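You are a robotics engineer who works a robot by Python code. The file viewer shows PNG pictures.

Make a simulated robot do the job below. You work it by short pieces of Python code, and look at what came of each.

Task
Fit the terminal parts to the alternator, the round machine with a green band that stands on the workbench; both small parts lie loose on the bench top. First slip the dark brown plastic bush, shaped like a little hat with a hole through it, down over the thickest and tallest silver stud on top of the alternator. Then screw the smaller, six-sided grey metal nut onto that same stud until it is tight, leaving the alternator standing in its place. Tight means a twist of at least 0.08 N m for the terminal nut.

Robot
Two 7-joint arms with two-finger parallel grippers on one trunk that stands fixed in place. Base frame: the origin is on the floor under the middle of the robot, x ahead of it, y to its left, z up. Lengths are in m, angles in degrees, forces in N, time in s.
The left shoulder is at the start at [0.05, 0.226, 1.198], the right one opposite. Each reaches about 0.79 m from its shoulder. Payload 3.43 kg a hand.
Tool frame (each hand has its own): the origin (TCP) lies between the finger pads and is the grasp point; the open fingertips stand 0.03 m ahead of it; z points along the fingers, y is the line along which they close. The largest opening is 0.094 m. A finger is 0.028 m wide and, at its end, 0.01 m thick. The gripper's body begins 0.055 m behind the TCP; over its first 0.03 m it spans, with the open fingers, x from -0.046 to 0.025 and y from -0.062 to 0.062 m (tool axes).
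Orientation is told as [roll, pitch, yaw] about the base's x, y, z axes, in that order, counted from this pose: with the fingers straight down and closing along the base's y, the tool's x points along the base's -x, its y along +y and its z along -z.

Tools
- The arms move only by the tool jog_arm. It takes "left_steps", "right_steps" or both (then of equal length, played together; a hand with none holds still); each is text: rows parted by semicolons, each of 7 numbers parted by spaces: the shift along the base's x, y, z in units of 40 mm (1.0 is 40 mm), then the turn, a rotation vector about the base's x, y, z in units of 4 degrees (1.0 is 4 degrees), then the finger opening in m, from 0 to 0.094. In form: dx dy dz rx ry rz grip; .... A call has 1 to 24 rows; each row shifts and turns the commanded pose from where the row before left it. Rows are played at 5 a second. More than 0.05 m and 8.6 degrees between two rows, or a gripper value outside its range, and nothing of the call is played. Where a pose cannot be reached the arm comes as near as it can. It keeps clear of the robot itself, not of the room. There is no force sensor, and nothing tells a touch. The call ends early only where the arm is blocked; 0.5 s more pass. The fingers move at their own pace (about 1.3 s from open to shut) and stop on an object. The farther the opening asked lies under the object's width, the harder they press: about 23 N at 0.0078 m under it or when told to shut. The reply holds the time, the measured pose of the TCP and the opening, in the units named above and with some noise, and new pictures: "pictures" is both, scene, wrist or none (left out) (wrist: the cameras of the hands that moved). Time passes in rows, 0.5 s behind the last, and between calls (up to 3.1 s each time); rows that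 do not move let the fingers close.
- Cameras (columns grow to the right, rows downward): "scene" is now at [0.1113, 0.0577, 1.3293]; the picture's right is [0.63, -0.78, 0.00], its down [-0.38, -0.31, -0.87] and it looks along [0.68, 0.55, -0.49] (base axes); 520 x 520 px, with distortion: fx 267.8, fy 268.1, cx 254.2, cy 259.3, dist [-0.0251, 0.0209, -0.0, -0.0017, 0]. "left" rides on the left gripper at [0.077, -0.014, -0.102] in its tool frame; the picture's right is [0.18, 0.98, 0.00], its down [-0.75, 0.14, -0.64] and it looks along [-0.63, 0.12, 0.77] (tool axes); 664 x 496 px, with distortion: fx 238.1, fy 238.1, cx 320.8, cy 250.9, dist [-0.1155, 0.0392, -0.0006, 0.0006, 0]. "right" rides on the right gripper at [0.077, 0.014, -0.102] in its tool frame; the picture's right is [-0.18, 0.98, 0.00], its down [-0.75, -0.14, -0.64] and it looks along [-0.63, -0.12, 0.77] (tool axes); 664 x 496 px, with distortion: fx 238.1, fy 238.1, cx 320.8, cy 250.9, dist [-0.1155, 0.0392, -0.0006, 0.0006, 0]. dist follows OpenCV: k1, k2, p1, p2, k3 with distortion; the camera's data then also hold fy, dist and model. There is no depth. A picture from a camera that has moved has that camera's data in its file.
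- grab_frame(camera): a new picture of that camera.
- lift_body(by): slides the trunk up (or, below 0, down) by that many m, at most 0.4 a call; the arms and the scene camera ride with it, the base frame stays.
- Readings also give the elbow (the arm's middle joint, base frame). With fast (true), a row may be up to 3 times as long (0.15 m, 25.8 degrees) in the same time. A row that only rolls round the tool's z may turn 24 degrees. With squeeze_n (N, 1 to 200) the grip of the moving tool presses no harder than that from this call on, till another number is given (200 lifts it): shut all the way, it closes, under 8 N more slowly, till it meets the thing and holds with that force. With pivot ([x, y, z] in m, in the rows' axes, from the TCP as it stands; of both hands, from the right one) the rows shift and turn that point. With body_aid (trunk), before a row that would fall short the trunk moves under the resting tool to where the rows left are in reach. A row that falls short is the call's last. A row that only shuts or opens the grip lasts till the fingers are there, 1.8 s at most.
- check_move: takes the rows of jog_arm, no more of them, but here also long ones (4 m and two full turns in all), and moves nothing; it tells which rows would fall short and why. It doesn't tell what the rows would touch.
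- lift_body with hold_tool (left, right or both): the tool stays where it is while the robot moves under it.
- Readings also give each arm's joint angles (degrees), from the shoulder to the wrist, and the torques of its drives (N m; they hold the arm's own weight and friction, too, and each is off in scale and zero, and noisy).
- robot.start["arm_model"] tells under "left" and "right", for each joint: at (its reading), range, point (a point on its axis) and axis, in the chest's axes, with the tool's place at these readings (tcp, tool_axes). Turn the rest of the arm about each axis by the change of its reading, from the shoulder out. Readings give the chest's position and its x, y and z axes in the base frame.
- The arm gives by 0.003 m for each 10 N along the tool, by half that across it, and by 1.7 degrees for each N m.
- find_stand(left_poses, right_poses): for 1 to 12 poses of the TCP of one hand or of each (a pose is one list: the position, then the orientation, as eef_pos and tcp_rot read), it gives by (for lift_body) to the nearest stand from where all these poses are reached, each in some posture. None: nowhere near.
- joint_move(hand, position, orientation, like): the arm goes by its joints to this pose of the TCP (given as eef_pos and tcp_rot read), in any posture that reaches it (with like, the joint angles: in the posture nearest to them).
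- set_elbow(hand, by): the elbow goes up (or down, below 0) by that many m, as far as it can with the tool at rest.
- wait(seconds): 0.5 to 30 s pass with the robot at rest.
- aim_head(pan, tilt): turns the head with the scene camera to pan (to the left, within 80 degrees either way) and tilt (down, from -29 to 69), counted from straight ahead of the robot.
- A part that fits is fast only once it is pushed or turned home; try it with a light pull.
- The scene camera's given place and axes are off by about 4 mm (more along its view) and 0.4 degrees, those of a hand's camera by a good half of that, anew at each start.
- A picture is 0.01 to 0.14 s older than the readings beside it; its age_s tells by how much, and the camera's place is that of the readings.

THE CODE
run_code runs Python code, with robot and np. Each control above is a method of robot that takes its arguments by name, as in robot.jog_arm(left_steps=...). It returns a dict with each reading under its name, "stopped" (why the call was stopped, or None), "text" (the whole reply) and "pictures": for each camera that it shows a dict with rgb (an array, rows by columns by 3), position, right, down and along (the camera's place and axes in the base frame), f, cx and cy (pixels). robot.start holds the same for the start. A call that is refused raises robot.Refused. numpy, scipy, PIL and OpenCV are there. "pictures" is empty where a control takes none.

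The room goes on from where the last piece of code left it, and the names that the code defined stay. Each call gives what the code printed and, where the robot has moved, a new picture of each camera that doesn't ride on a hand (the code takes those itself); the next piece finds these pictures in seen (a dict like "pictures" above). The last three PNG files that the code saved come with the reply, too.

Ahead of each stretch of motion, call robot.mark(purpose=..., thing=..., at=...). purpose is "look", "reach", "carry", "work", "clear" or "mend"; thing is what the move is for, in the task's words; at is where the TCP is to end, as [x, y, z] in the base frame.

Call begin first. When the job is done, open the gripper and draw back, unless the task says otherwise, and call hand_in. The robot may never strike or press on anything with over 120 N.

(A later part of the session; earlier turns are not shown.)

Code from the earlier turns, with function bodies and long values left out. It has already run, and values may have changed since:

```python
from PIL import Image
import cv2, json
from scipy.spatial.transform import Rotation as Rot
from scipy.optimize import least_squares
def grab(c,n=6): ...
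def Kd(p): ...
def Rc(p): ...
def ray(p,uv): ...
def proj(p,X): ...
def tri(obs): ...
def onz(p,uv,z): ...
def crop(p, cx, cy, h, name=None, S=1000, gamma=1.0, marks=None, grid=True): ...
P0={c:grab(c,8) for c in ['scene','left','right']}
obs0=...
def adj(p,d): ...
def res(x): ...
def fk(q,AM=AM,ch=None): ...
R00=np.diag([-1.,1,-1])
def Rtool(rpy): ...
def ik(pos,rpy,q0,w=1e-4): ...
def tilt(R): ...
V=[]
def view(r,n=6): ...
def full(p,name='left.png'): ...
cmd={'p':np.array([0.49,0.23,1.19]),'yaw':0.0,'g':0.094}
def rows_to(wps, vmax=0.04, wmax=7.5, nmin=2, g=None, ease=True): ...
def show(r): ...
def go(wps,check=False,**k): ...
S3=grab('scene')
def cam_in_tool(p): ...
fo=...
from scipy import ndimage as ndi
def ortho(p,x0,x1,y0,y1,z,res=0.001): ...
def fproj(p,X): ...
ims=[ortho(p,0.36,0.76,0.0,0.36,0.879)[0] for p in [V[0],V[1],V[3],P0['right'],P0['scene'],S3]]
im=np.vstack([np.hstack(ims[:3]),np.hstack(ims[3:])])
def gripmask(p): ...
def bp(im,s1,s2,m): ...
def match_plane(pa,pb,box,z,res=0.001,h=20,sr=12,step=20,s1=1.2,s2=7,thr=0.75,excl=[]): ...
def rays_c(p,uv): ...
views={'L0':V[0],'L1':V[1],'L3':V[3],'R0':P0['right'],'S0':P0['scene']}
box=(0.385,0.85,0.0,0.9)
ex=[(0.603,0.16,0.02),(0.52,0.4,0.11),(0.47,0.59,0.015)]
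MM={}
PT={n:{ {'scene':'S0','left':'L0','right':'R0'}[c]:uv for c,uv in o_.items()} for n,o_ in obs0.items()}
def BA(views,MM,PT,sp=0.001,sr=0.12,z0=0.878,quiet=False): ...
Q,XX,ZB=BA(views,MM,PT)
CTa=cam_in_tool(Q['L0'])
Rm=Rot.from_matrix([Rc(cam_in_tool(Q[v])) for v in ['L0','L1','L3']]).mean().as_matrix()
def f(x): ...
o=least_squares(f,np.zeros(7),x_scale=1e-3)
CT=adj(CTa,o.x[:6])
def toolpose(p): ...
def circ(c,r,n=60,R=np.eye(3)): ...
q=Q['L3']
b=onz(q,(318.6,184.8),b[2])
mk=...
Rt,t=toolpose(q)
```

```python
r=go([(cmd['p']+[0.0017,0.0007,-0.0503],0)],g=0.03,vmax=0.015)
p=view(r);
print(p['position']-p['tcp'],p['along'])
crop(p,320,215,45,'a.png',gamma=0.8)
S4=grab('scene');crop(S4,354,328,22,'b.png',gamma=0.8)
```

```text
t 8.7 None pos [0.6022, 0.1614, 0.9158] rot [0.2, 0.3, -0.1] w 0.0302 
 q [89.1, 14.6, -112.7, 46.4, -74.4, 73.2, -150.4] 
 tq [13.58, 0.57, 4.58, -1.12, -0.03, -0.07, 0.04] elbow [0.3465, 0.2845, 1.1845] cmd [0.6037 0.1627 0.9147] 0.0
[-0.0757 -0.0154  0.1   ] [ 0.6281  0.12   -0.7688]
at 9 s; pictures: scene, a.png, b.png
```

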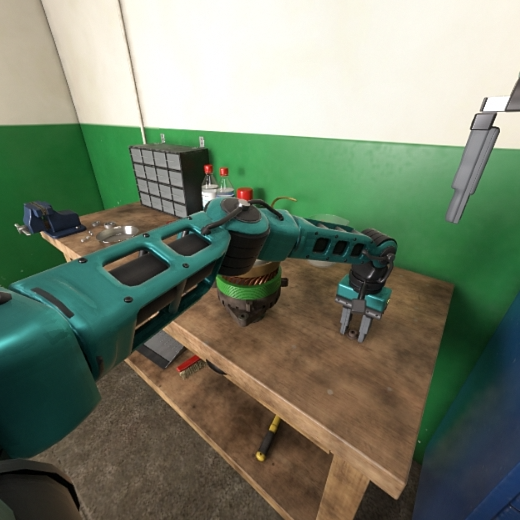

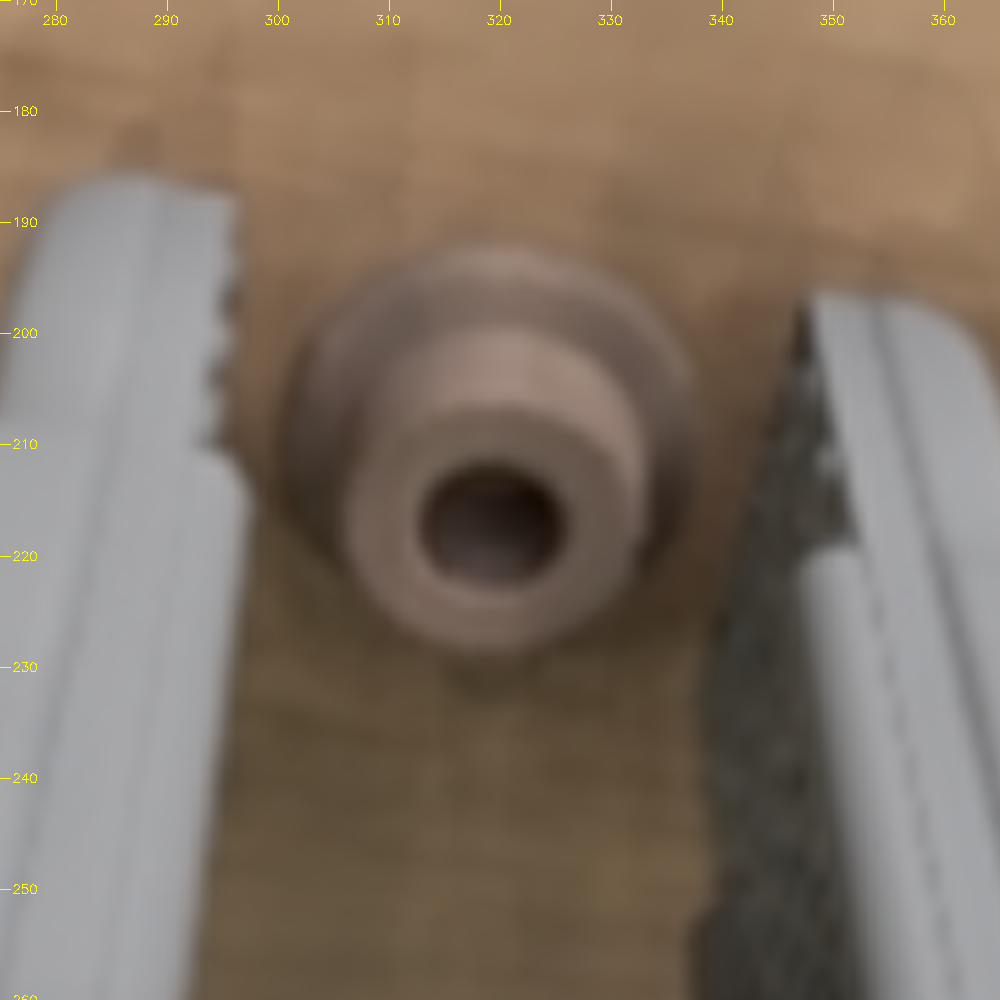

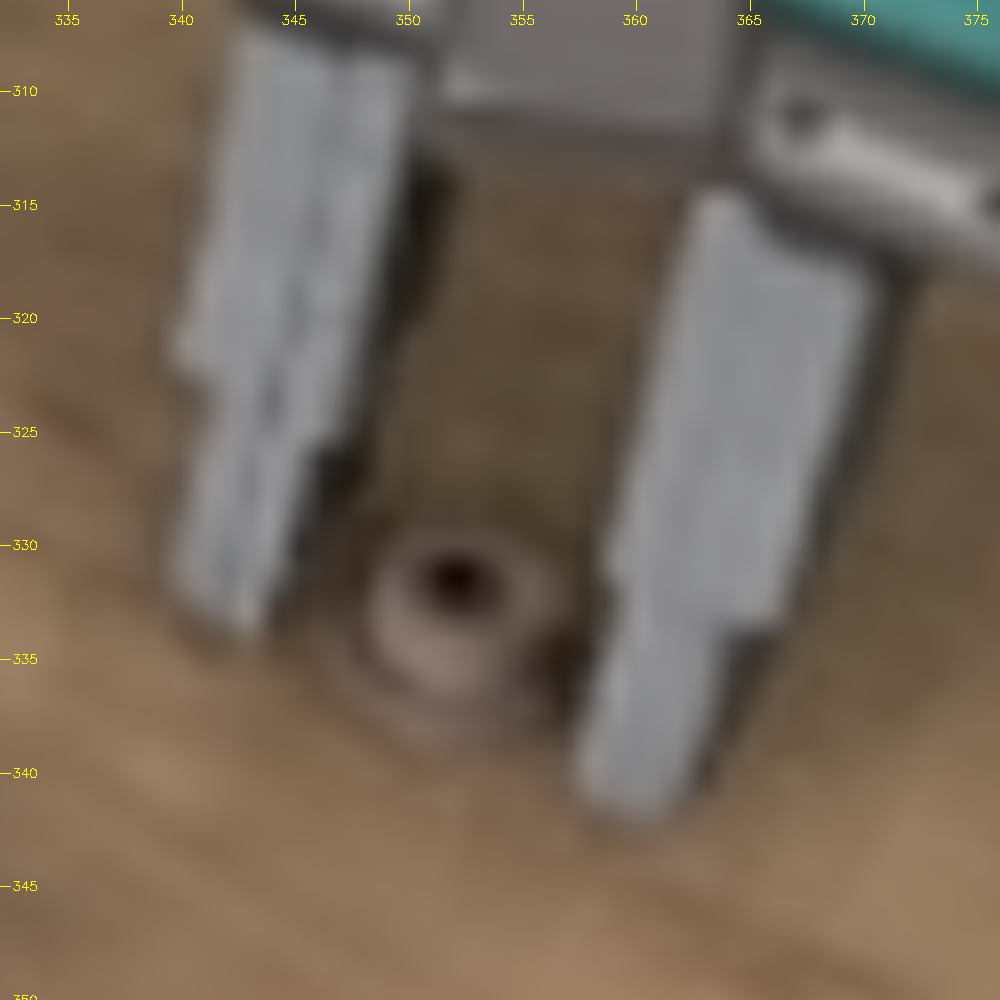

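```python
views['L4']=V[4]
for a,b in [('L3','L4'),('L1','L4')]:
    MM[a,b]=match_plane(views[a],views[b],(0.5,0.75,0.02,0.34),0.877,res=0.0006,excl=[(0.603,0.16,0.03),(0.52,0.4,0.11)],s1=1.5,s2=8,sr=10,thr=0.65);print(a,b,len(MM[a,b]))
PT['bush'].update(L4=(319.3,217.4))
Q,XX,ZB=BA(views,MM,PT)
for v in ['L0','L1','L3','L4']:
    Rt,t=toolpose(Q[v]);print(v,t.round(4),toolpose(views[v])[1].round(4),Q[v]['tcp'],Rot.from_matrix(Rt@R00).as_euler('xyz',degrees=True).round(2),Q[v]['rpy'])
q=Q['L4'];b=XX['bush'];b=onz(q,(319.3,217.4),b[2])
mk=np.vstack([fproj(q,circ(b,0.0043)),fproj(q,circ(b,0.0085)),fproj(q,circ([b[0],b[1],ZB+0.004],0.0085)),fproj(q,circ([b[0],b[1],ZB+0.004],0.0125)),fproj(q,circ([b[0],b[1],ZB],0.0125))])
crop(q,319,211,25,'a.png',marks=mk,gamma=0.8)
Rt,t=toolpose(q);print('bush in tool',Rt.T@(b-t),b-t)
```

```text
L3 L4 192
L1 L4 169
cost 186.45376729408022 3284 bench z 0.8759697562631091
mount [[ 1.73 -0.98  1.18  4.07  1.46  4.77]
 [-1.64  0.37 -1.94 -1.41  0.99 -3.05]
 [ 3.93 -1.12  3.33 -0.47  1.25  3.67]]
L0 [ 0.19 -0.19  0.27  0.98 -1.13 -0.21]
L1 [ 0.37 -0.53 -0.08 -0.09 -0.04  0.36]
L3 [ 0.44 -0.28  0.95  1.03  1.31  1.27]
R0 [-0.6   0.13 -0.71 -0.75  0.52 -1.61]
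S0 [ 0.44 -0.12  0.37 -0.08  0.2   0.59]
L4 [-0.37  0.64 -0.71  0.22  0.63  1.11]
bearing [0.5176 0.3974 1.0849] [[-0.0, -0.2], [-0.3, 0.0], [-0.5, -0.4], [0.6, 0.3]]
studbase [0.547  0.4553 1.0666] [[-0.1, 0.4], [0.5, 0.6], [0.7, -0.0], [-1.4, -0.3]]
stud2 [0.5008 0.349  1.0897] [[-0.1, 0.2], [-0.3, -0.1], [-0.1, 0.8], [0.5, -0.4]]
stud3 [0.561  0.3476 1.0893] [[0.0, 0.0], [0.0, 0.0]]
bush [0.6036 0.1616 0.8868] [[0.2, 0.2], [-0.1, 0.4], [0.1, 0.1], [0.2, -0.1], [-0.1, -0.0]]
nut [0.4675 0.5875 0.8829] [[-0.2, 0.1], [-0.3, 0.2], [-0.1, -0.3], [0.1, 0.3]]
spot [0.4416 0.1405 0.876 ] [[0.1, -0.1], [0.0, -0.1], [-0.0, -0.1], [-0.0, 0.1]]
h1 [0.4849 0.36   1.0619] [[-0.2, 0.1], [-0.1, 0.0], [0.1, 0.0], [-0.1, 0.0]]
h2 [0.4644 0.3925 1.062 ] [[-0.2, -0.2], [-0.1, 0.1], [-0.2, -0.1], [0.1, 0.0]]
d1 [0.4726 0.3724 1.0627] [[-0.2, -0.1], [-0.0, 0.1], [-0.1, -0.1], [-0.0, -0.0]]
d2 [0.465  0.4112 1.062 ] [[-0.2, 0.1], [-0.2, -0.1], [0.0, -0.1], [-0.0, 0.2]]
studtop [0.5452 0.4535 1.1026] [[0.1, 0.0], [0.2, 0.2]]
L0 [0.2787 0.2999 1.2948] [0.2796 0.298  1.297 ] [0.2792 0.3003 1.2966] [-0.08  0.06  0.13] [ 0.   0.  -0.1]
L1 [0.4897 0.2295 1.1871] [0.491  0.2273 1.1892] [0.4896 0.2302 1.1894] [0.01 0.28 0.1 ] [ 0.2  0.3 -0.1]
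L3 [0.6019 0.1608 0.9627] [0.6025 0.1583 0.9655] [0.6027 0.1629 0.9662] [0.13 0.24 0.16] [ 0.2  0.3 -0.1]
L4 [0.6025 0.1608 0.9121] [0.6033 0.1592 0.913 ] [0.6022 0.1614 0.9158] [0.11 0.33 0.15] [ 0.2  0.3 -0.1]
bush in tool [-0.00118581  0.00090261  0.02530129] [ 0.00103954  0.00095223 -0.02530591]
at 9 s; pictures: a.png
```

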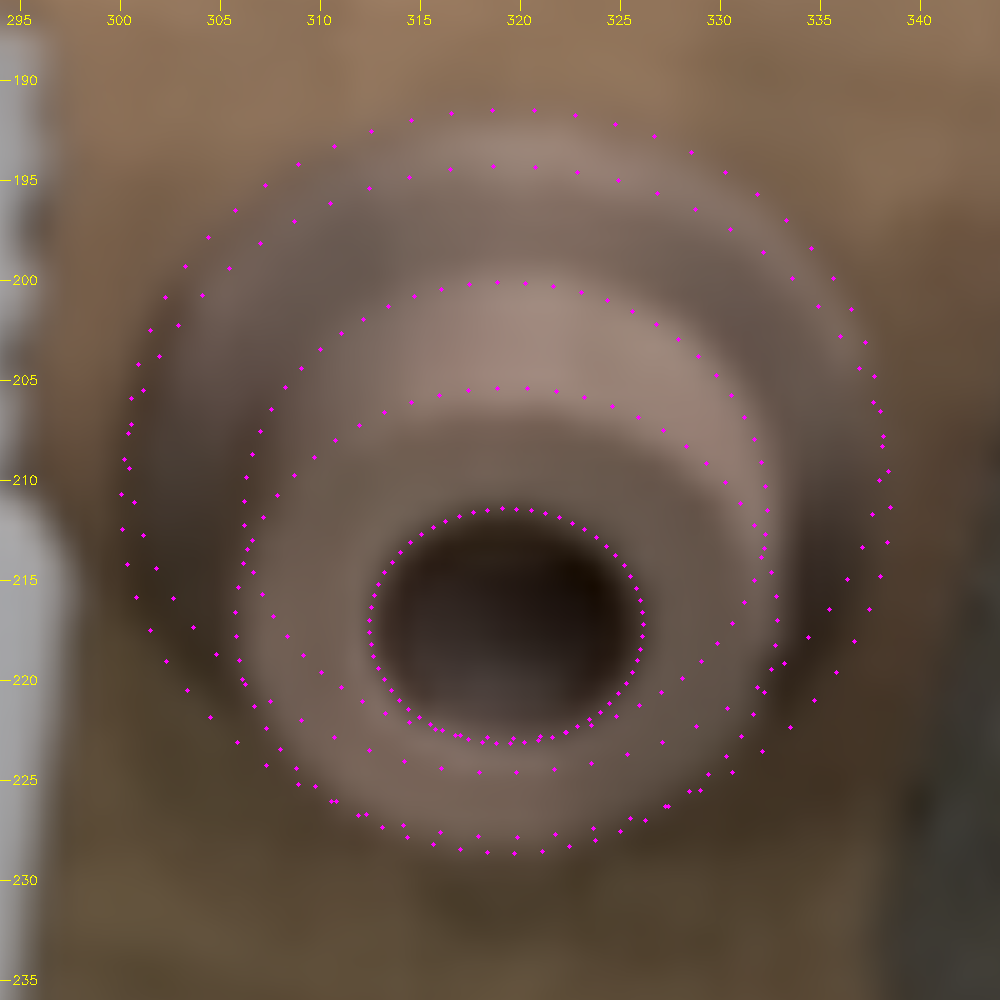

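```python
d=np.array([0.001,0.0009,-0.0008])
r=robot.jog_arm(left_steps="%.5f %.5f %.5f 0 0 0 0.024; 0 0 0 0 0 0 0; 0 0 0 0 0 0 0"%tuple(d/0.04),squeeze_n=15)
cmd['p']=cmd['p']+d;cmd['g']=0.0;show(r)
p=view(r)
crop(p,320,215,35,'a.png',gamma=0.8)
S4=grab('scene');crop(S4,354,328,22,'b.png',gamma=0.8)
```

```text
t 10.1 None pos [0.6047, 0.1636, 0.9146] rot [0.2, 0.3, -0.1] w 0.0163 
 q [88.9, 14.4, -112.6, 45.7, -74.3, 73.3, -150.9] 
 tq [13.47, 0.66, 4.38, -1.15, -0.02, -0.06, 0.04] elbow [0.3483, 0.284, 1.1864] cmd [0.6047 0.1636 0.9139] 0.0
at 10 s; pictures: scene, a.png, b.png
```

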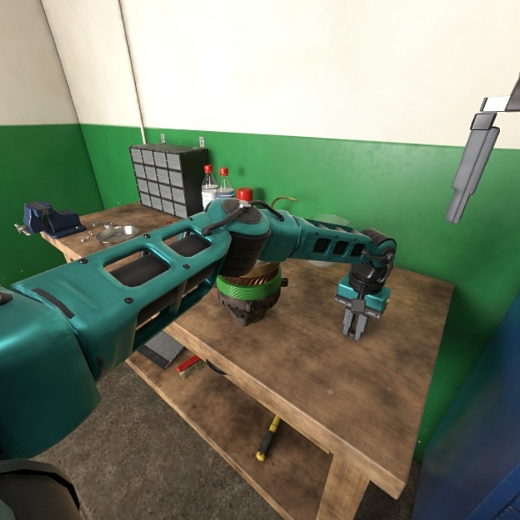

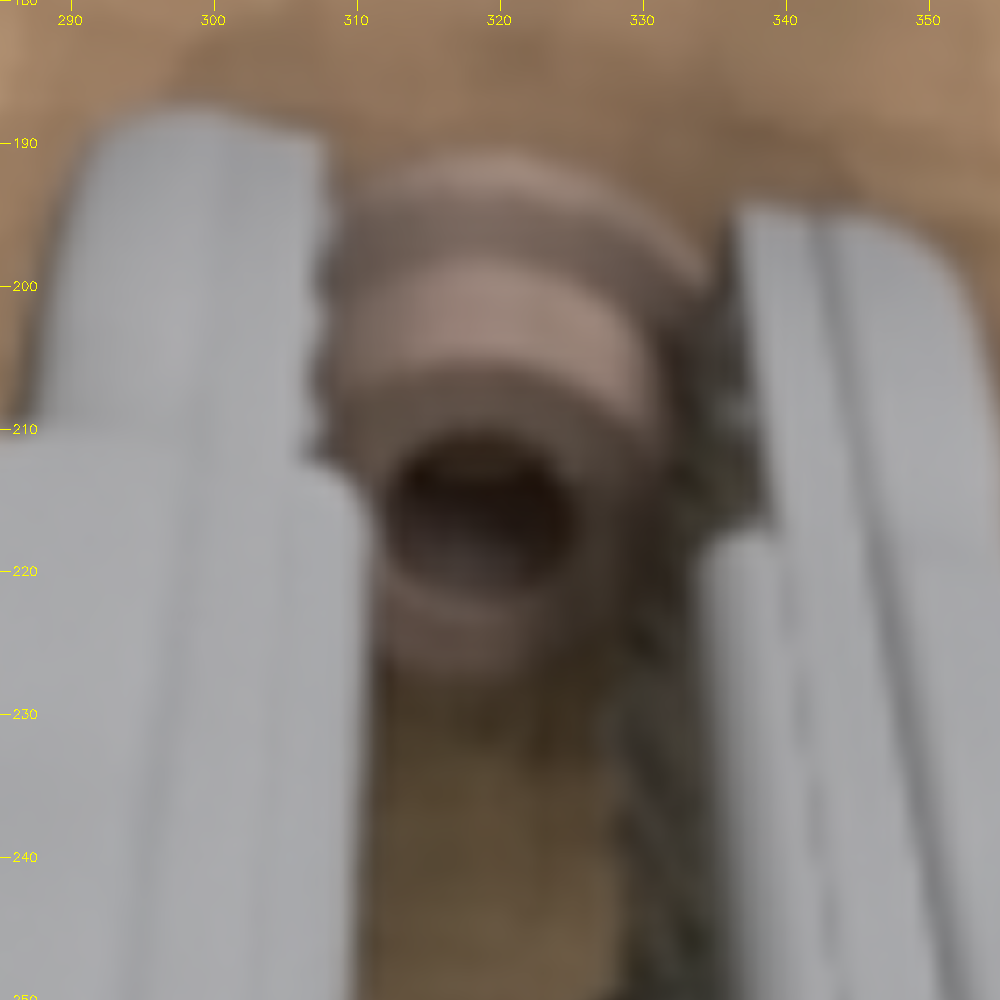

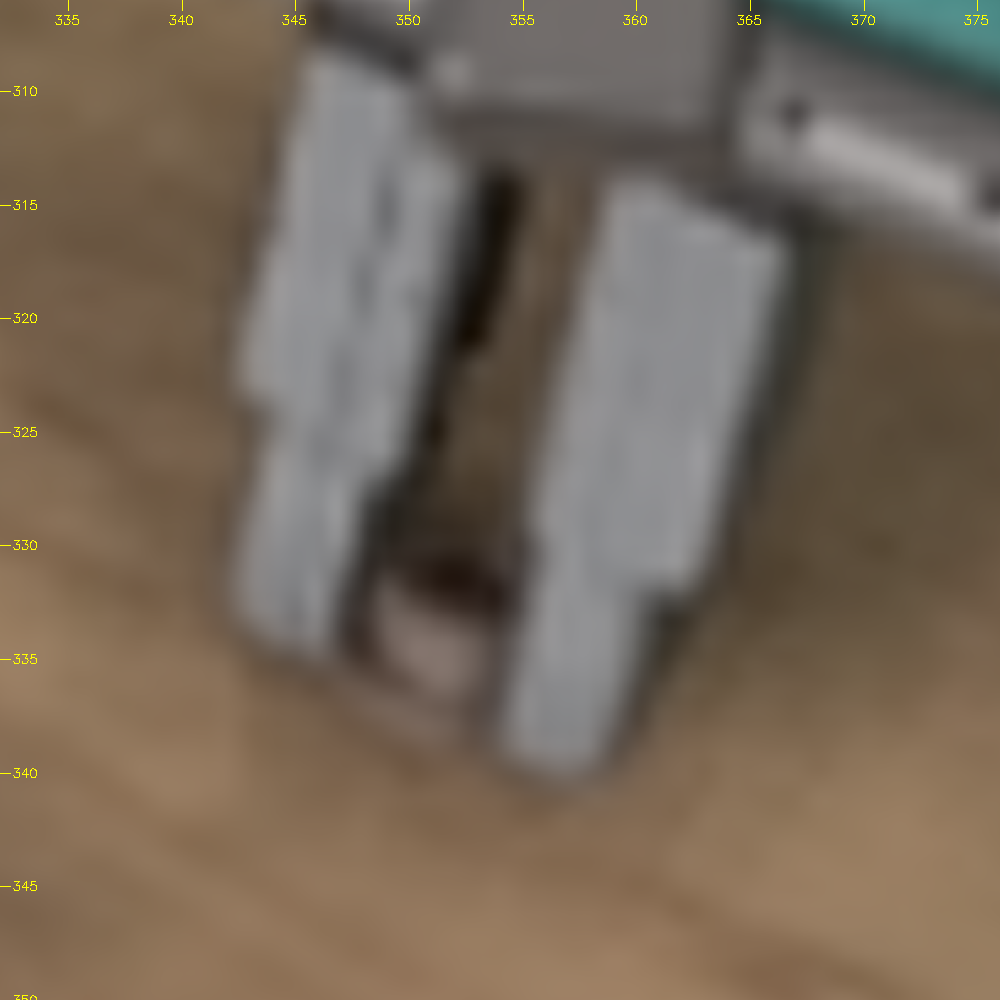

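```python
wp=[([0.604,0.168,0.98],0),([0.592,0.215,1.12],10),([0.575,0.30,1.175],22),([0.558,0.395,1.175],35)]
go(wp,check=True)
go(wp+[([0.545,0.453,1.18],120),([0.545,0.453,1.10],120)],check=True,wmax=7.5)
print(len(rows_to(wp+[([0.545,0.453,1.18],120),([0.545,0.453,1.10],120)])[0]))
```

```text
12 every row is in reach
30 every row is in reach
30
at 10 s; pictures: scene
```

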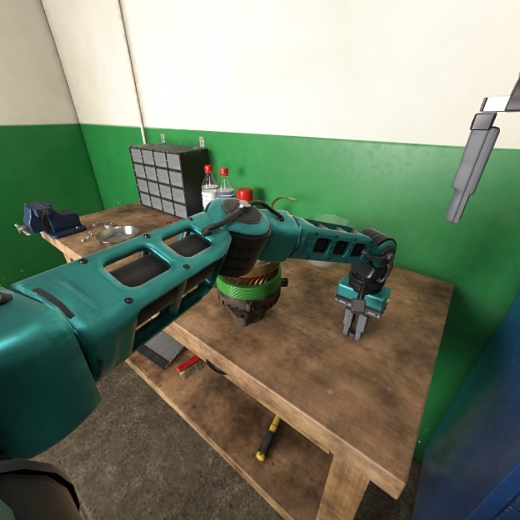

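```python
robot.mark(purpose="carry",thing="dark brown plastic bush",at=[0.545,0.453,1.105])
r=go(wp)
p=view(r);full(p)
crop(p,320,215,35,'a.png',gamma=0.8)
uv=proj(p,[0.545,0.454,1.085]);print(uv);crop(p,*uv,35,'b.png')
```

```text
t 13.0 None pos [0.5597, 0.3946, 1.1745] rot [-0.1, 0.1, 34.8] w 0.0147 
 q [118.2, 39.7, -113.9, 48.2, -70.6, 100.5, -139.4] 
 tq [10.93, -2.54, 4.65, -1.36, -0.04, 0.01, 0.04] elbow [0.2711, 0.4054, 1.3065] cmd [0.558 0.395 1.175] 35.0
[378.8149542  210.49977119]
at 13 s; pictures: scene, left.png, a.png, b.png
```

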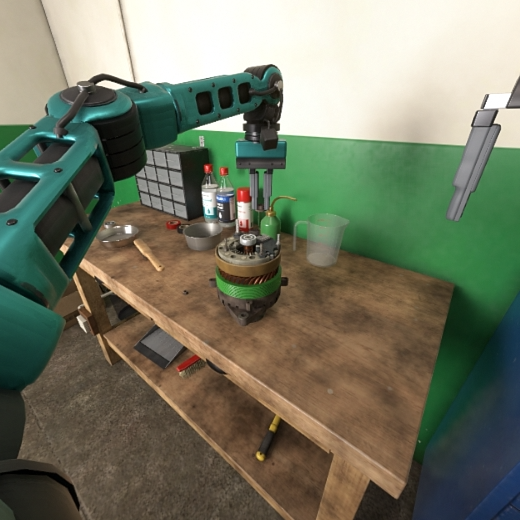

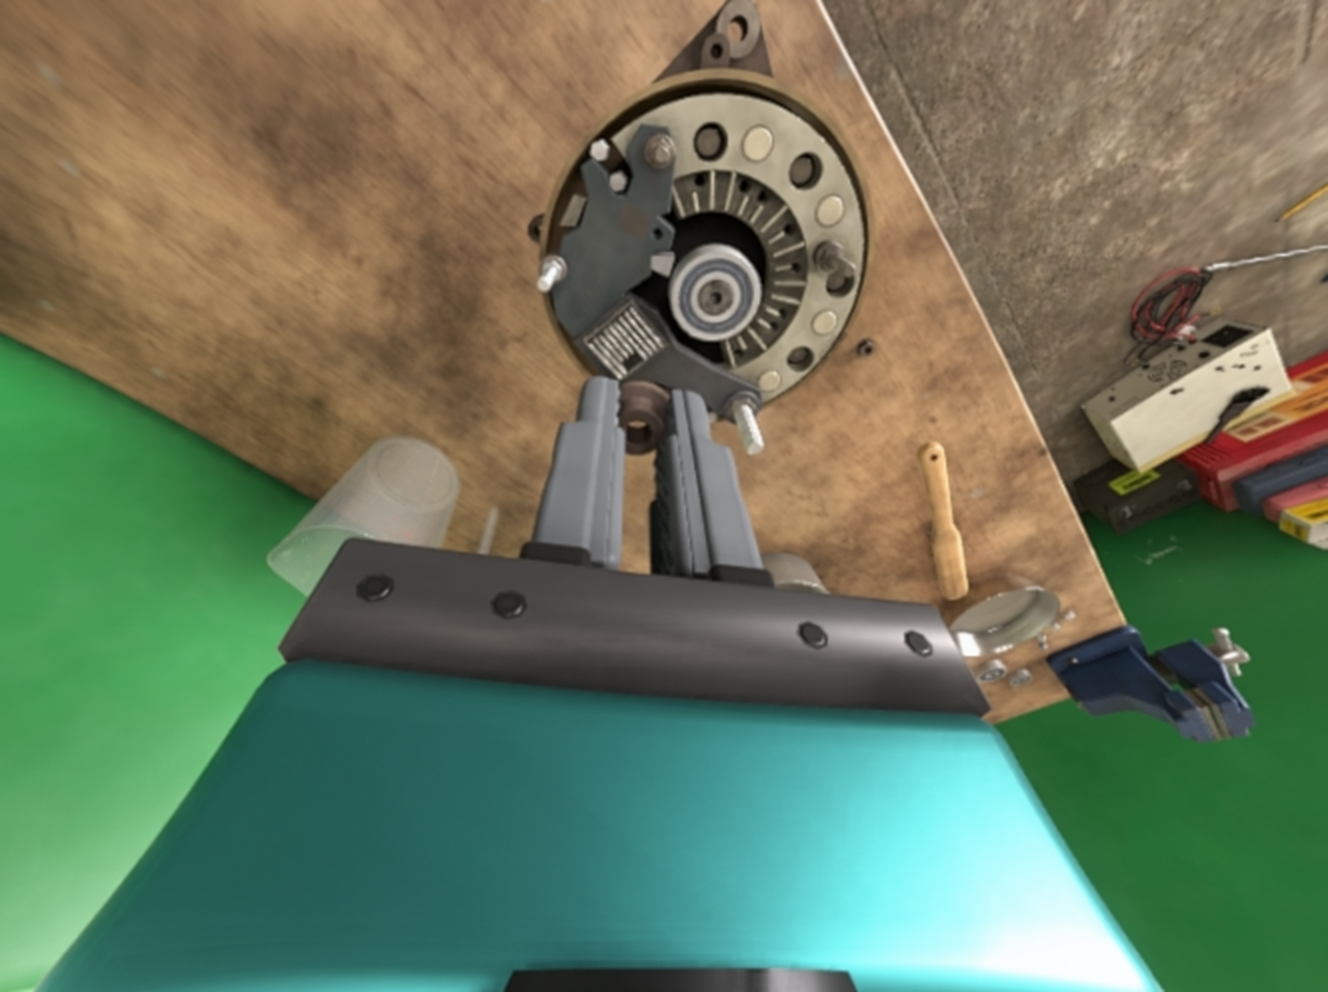

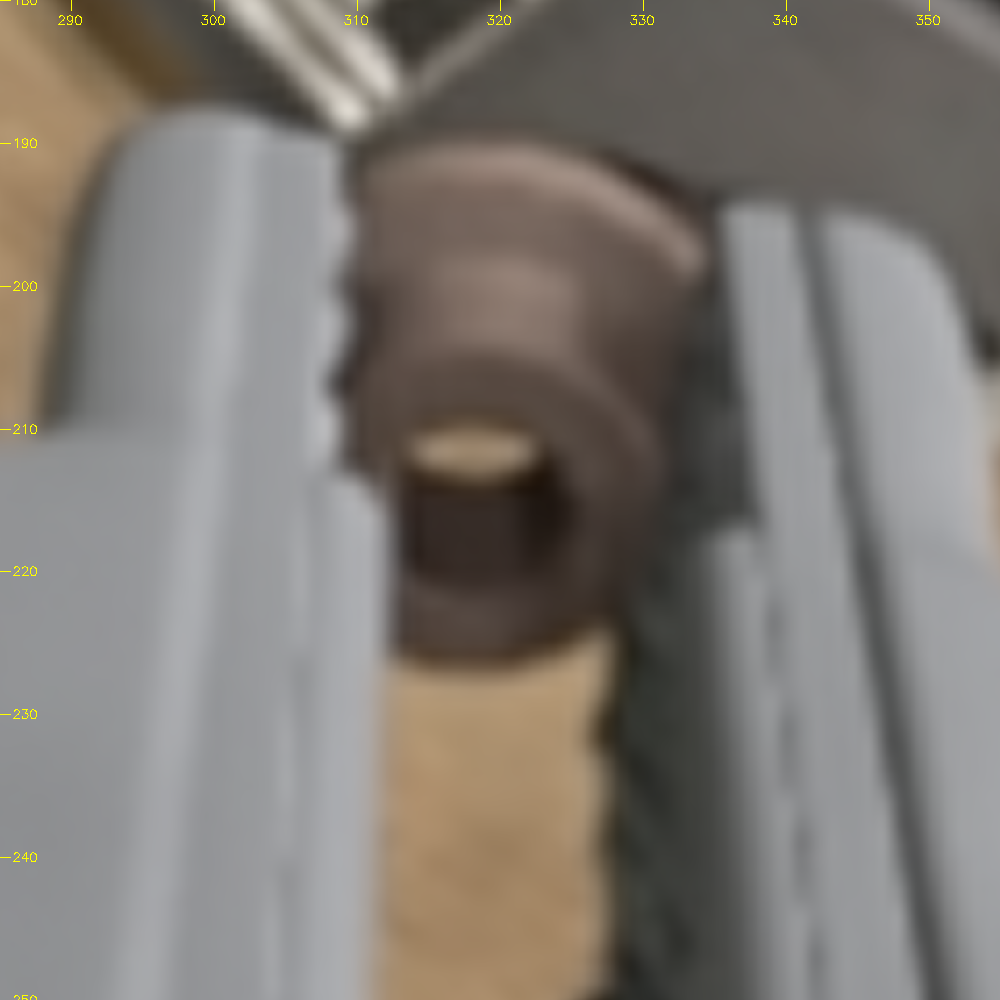

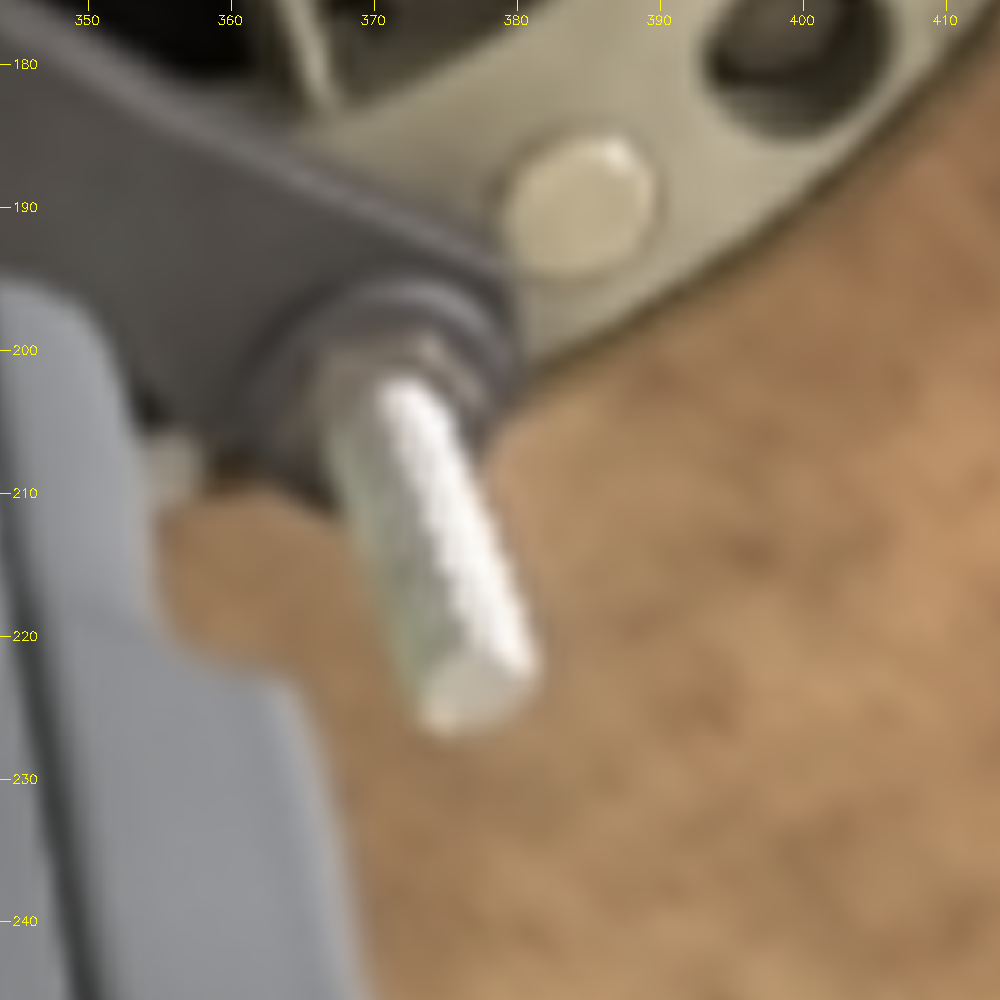

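```python
r=go([([0.545,0.453,1.178],120)],wmax=7.4)
p=view(r);full(p)
crop(p,320,195,35,'a.png',gamma=0.8)
crop(V[6],355,135,100,'b.png')
```

```text
t 15.9 None pos [0.5434, 0.4529, 1.178] rot [-0.1, 0.0, 119.9] w 0.0147 
 q [120.2, 42.9, -119.4, 43.9, -69.4, 100.2, -62.9] 
 tq [10.32, -2.93, 4.69, -1.3, 0.07, -0.1, 0.01] elbow [0.2603, 0.4216, 1.3077] cmd [0.545 0.453 1.178] 120.0
at 16 s; pictures: scene, left.png, a.png, b.png
```

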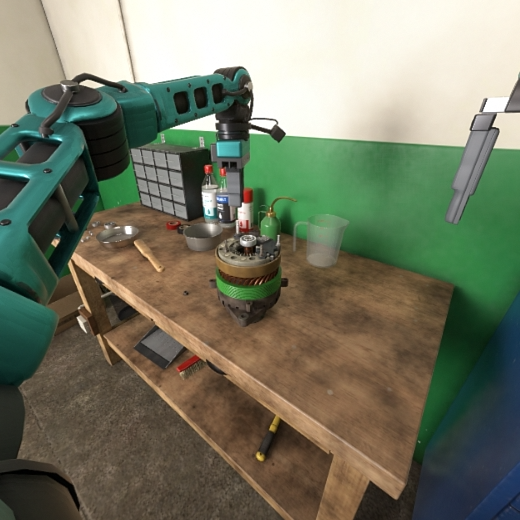

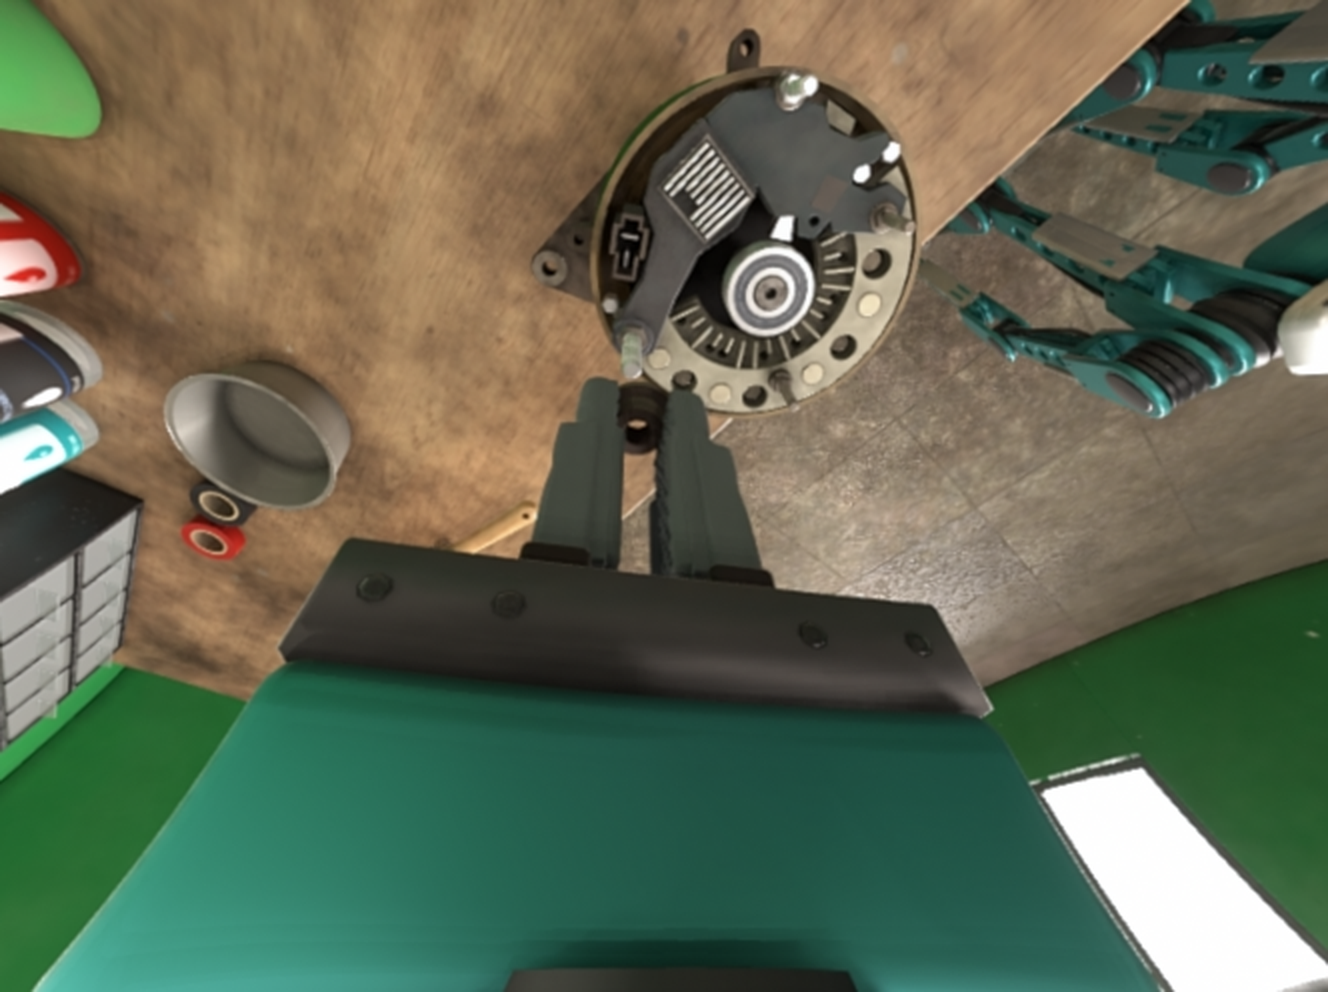

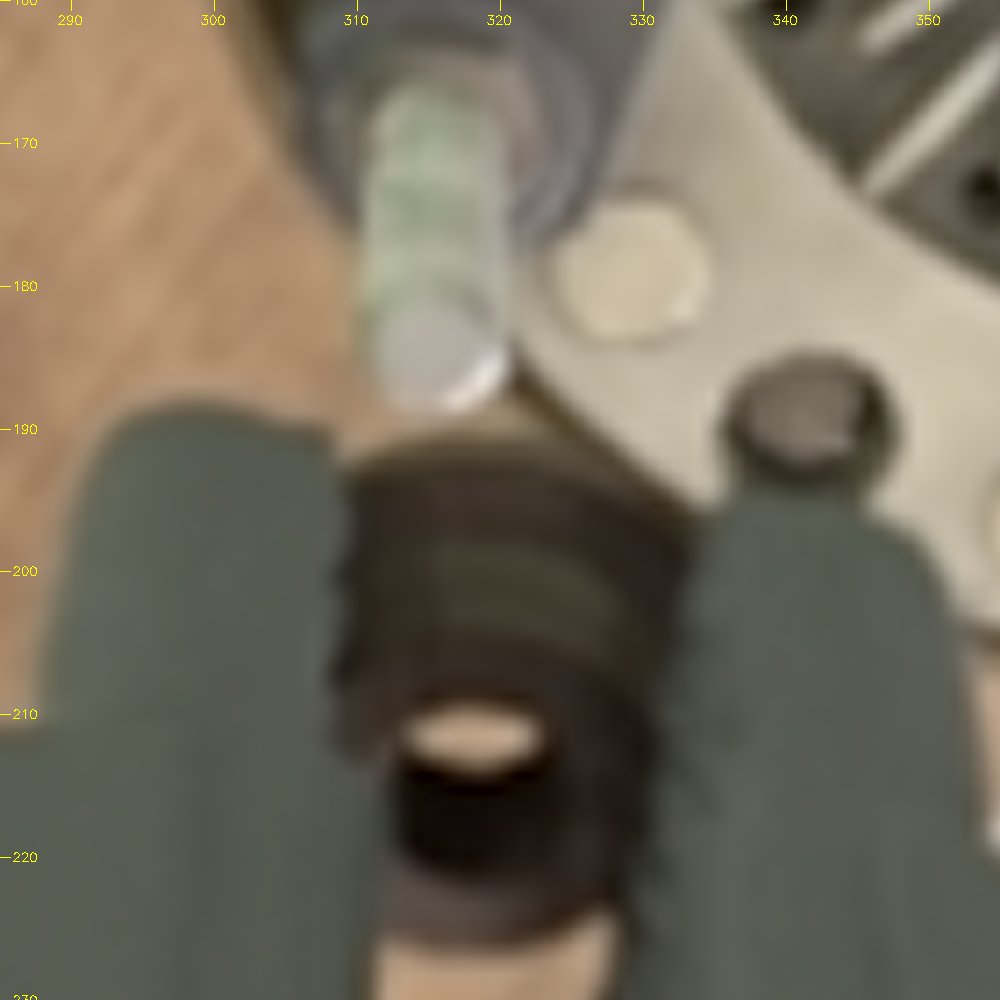

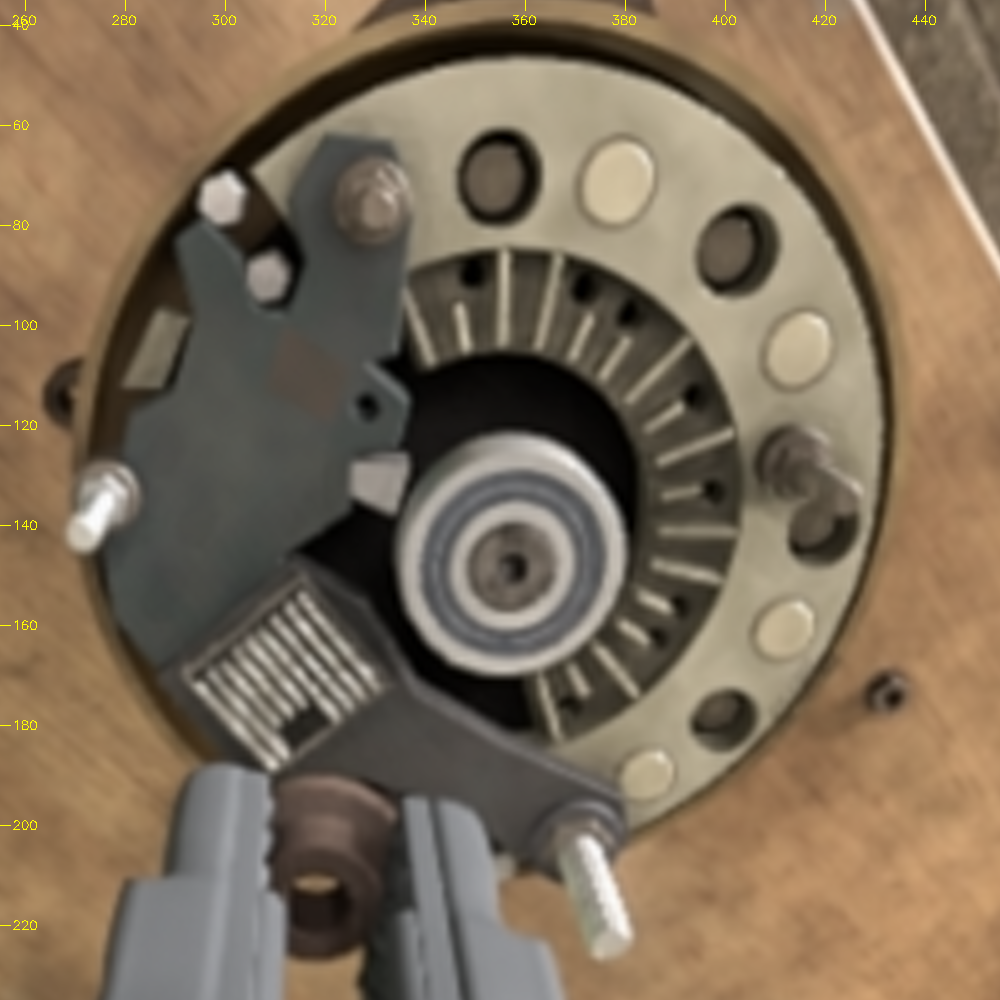

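```python
def gray(p):
    if 'g' not in p: p['g']=np.clip(p['rgb'],0,255).mean(2)
    return p['g']
def fitcirc(p,c,r,pol,sr=0.002,n=48,it=3,fixr=False,R=np.eye(3),angs=None,img=None):
    # pol=+1: brighter outside. returns centre (on the plane), radius, rms, edge pixels
    c=np.array(c,float);g=gray(p) if img is None else img
    t=np.linspace(0,2*np.pi,n,endpoint=False) if angs is None else np.radians(angs)
    D=np.c_[np.cos(t),np.sin(t)]
    for k in range(it):
        s=np.linspace(-sr,sr,41)
        X=c+(np.c_[(D[:,None,:]*(r+s)[None,:,None]).reshape(-1,2),np.zeros(len(t)*41)])@R.T
        uv=fproj(p,X);I=ndi.map_coordinates(g,[uv[:,1],uv[:,0]],order=3,mode='nearest').reshape(len(t),41)
        G=pol*np.gradient(I,axis=1);j=G.argmax(1);ok=(j>0)&(j<40);w=G.max(1)
        ok&=w>0.3*np.median(w)
        jj=np.clip(j,1,39);i=np.arange(len(t));a,b,cc=G[i,jj-1],G[i,jj],G[i,jj+1]
        e=r+s[jj]+(a-cc)/(2*(a-2*b+cc)-1e-12)*(s[1]-s[0])
        E=(D*e[:,None])[ok]
        if ok.sum()<8: return None
        o=least_squares(lambda x:(np.linalg.norm(E-x[:2],axis=1)-(r if fixr else x[2]))*1e3,[0,0,r],loss='cauchy',f_scale=0.15,x_scale=1e-3)
        Ew=c+np.c_[E,np.zeros(len(E))]@R.T
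        c=c+R@np.r_[o.x[:2],0];r=r if fixr else o.x[2];sr=max(sr*0.7,0.0009)
    return c,r,np.median(np.abs(o.fun)),fproj(p,Ew),ok.mean()
mountL=np.array([1.73,-0.98,1.18,4.07,1.46,4.77])*1e-3
views['L6']=V[6];views['L7']=V[7]
Q['L6']=adj(V[6],mountL);Q['L7']=adj(V[7],mountL)
zp=1.062
CI={'h1':(XX['h1'],0.0055,1),'h2':(XX['h2'],0.0055,1),'d1':(XX['d1'],0.005,-1),'d2':(XX['d2'],0.005,-1),
 'd3':(onz(Q['L6'],(411.6,161),zp+.0005),0.005,-1),'h4':(onz(Q['L6'],(399.6,179),zp),0.0055,1),'d4':(onz(Q['L6'],(384.5,190),zp+.0005),0.0045,-1),
 'bearing':(XX['bearing'],0.0135,1),'bearin2':(XX['bearing'],0.0093,-1)}
def detect(v,q,CI,sr=0.0025,names=None):
    out={};mk=[]
    for n,(c,r,pol) in CI.items():
        if names and n not in names: continue
        o=fitcirc(q,c,r,pol,sr=min(sr,0.0018) if n[0]=='b' else sr)
        if o is None: continue
        out[n]=fproj(q,o[0])[0];mk.append(o[3]);print(v,n,(o[0]-c).round(4)[:2],round(o[1],5),round(o[2],2),round(o[4],2))
    return out,np.vstack(mk)
DD={};ims=[]
for v in ['L0','L1','L6','L7']:
    DD[v],mk=detect(v,Q[v],CI);uv=fproj(Q[v],[0.50,0.41,1.065])[0]
    ims.append(crop(Q[v],*uv,{'L0':35,'L1':55}.get(v,75),marks=mk,S=700))
Image.fromarray(np.vstack([np.hstack(ims[:2]),np.hstack(ims[2:])])).save('a.png')
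```

```text
L0 h1 [0.0003 0.0002] 0.00587 0.14 1.0
L0 h2 [0.0004 0.0003] 0.00625 0.09 1.0
L0 d1 [-0.0001  0.0003] 0.00477 0.36 0.94
L0 d2 [-0.0004 -0.    ] 0.00492 0.22 0.96
L0 d3 [-0.0024  0.001 ] 0.00404 0.07 0.6
L0 h4 [-0.0033  0.0016] 0.00586 0.18 1.0
L0 d4 [-0.0019  0.0013] 0.00503 0.07 0.88
L0 bearing [-0.0001  0.0012] 0.01402 0.13 0.98
L0 bearin2 [-0.     0.001] 0.01014 0.11 0.94
L1 h1 [0.0002 0.0001] 0.00621 0.08 1.0
L1 h2 [0.0003 0.    ] 0.00628 0.07 1.0
L1 d1 [-0.0001 -0.0001] 0.0051 0.11 1.0
L1 d2 [ 0.0001 -0.    ] 0.00504 0.1 1.0
L1 d3 [-0.0034  0.0012] 0.00508 0.2 1.0
L1 h4 [-0.0028  0.0013] 0.00614 0.13 1.0
L1 d4 [-0.0026  0.0009] 0.00493 0.16 1.0
L1 bearing [0.0005 0.0004] 0.01438 0.16 1.0
L1 bearin2 [0.0006 0.0005] 0.00979 0.13 1.0
L6 h1 [ 0.0025 -0.0011] 0.00629 0.06 1.0
L6 h2 [ 0.0028 -0.0011] 0.00635 0.07 1.0
L6 d1 [ 0.0025 -0.0009] 0.0051 0.08 1.0
L6 d2 [ 0.0026 -0.0015] 0.00502 0.09 1.0
L6 d3 [-0.0004  0.0002] 0.00504 0.09 1.0
L6 h4 [-0.0001  0.0002] 0.00627 0.1 1.0
L6 d4 [ 0.0001 -0.    ] 0.00496 0.09 1.0
L6 bearing [ 0.0009 -0.0006] 0.01381 0.25 0.67
L6 bearin2 [ 0.     -0.0006] 0.009 0.32 0.6
L7 h1 [ 0.0024 -0.0011] 0.00634 0.07 1.0
L7 h2 [ 0.0027 -0.001 ] 0.00627 0.05 1.0
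L7 d1 [ 0.0025 -0.001 ] 0.00485 0.05 1.0
L7 d2 [ 0.002  -0.0014] 0.00489 0.11 1.0
L7 d3 [-0.0008  0.0005] 0.0048 0.06 1.0
L7 h4 [-0.0004  0.0005] 0.00628 0.08 0.77
L7 d4 [-0.0003  0.0004] 0.00487 0.12 1.0
L7 bearing [ 0.0014 -0.    ] 0.01356 0.39 0.35
L7 bearin2 [ 0.     -0.0005] 0.00916 0.26 0.6
at 16 s; pictures: a.png
```

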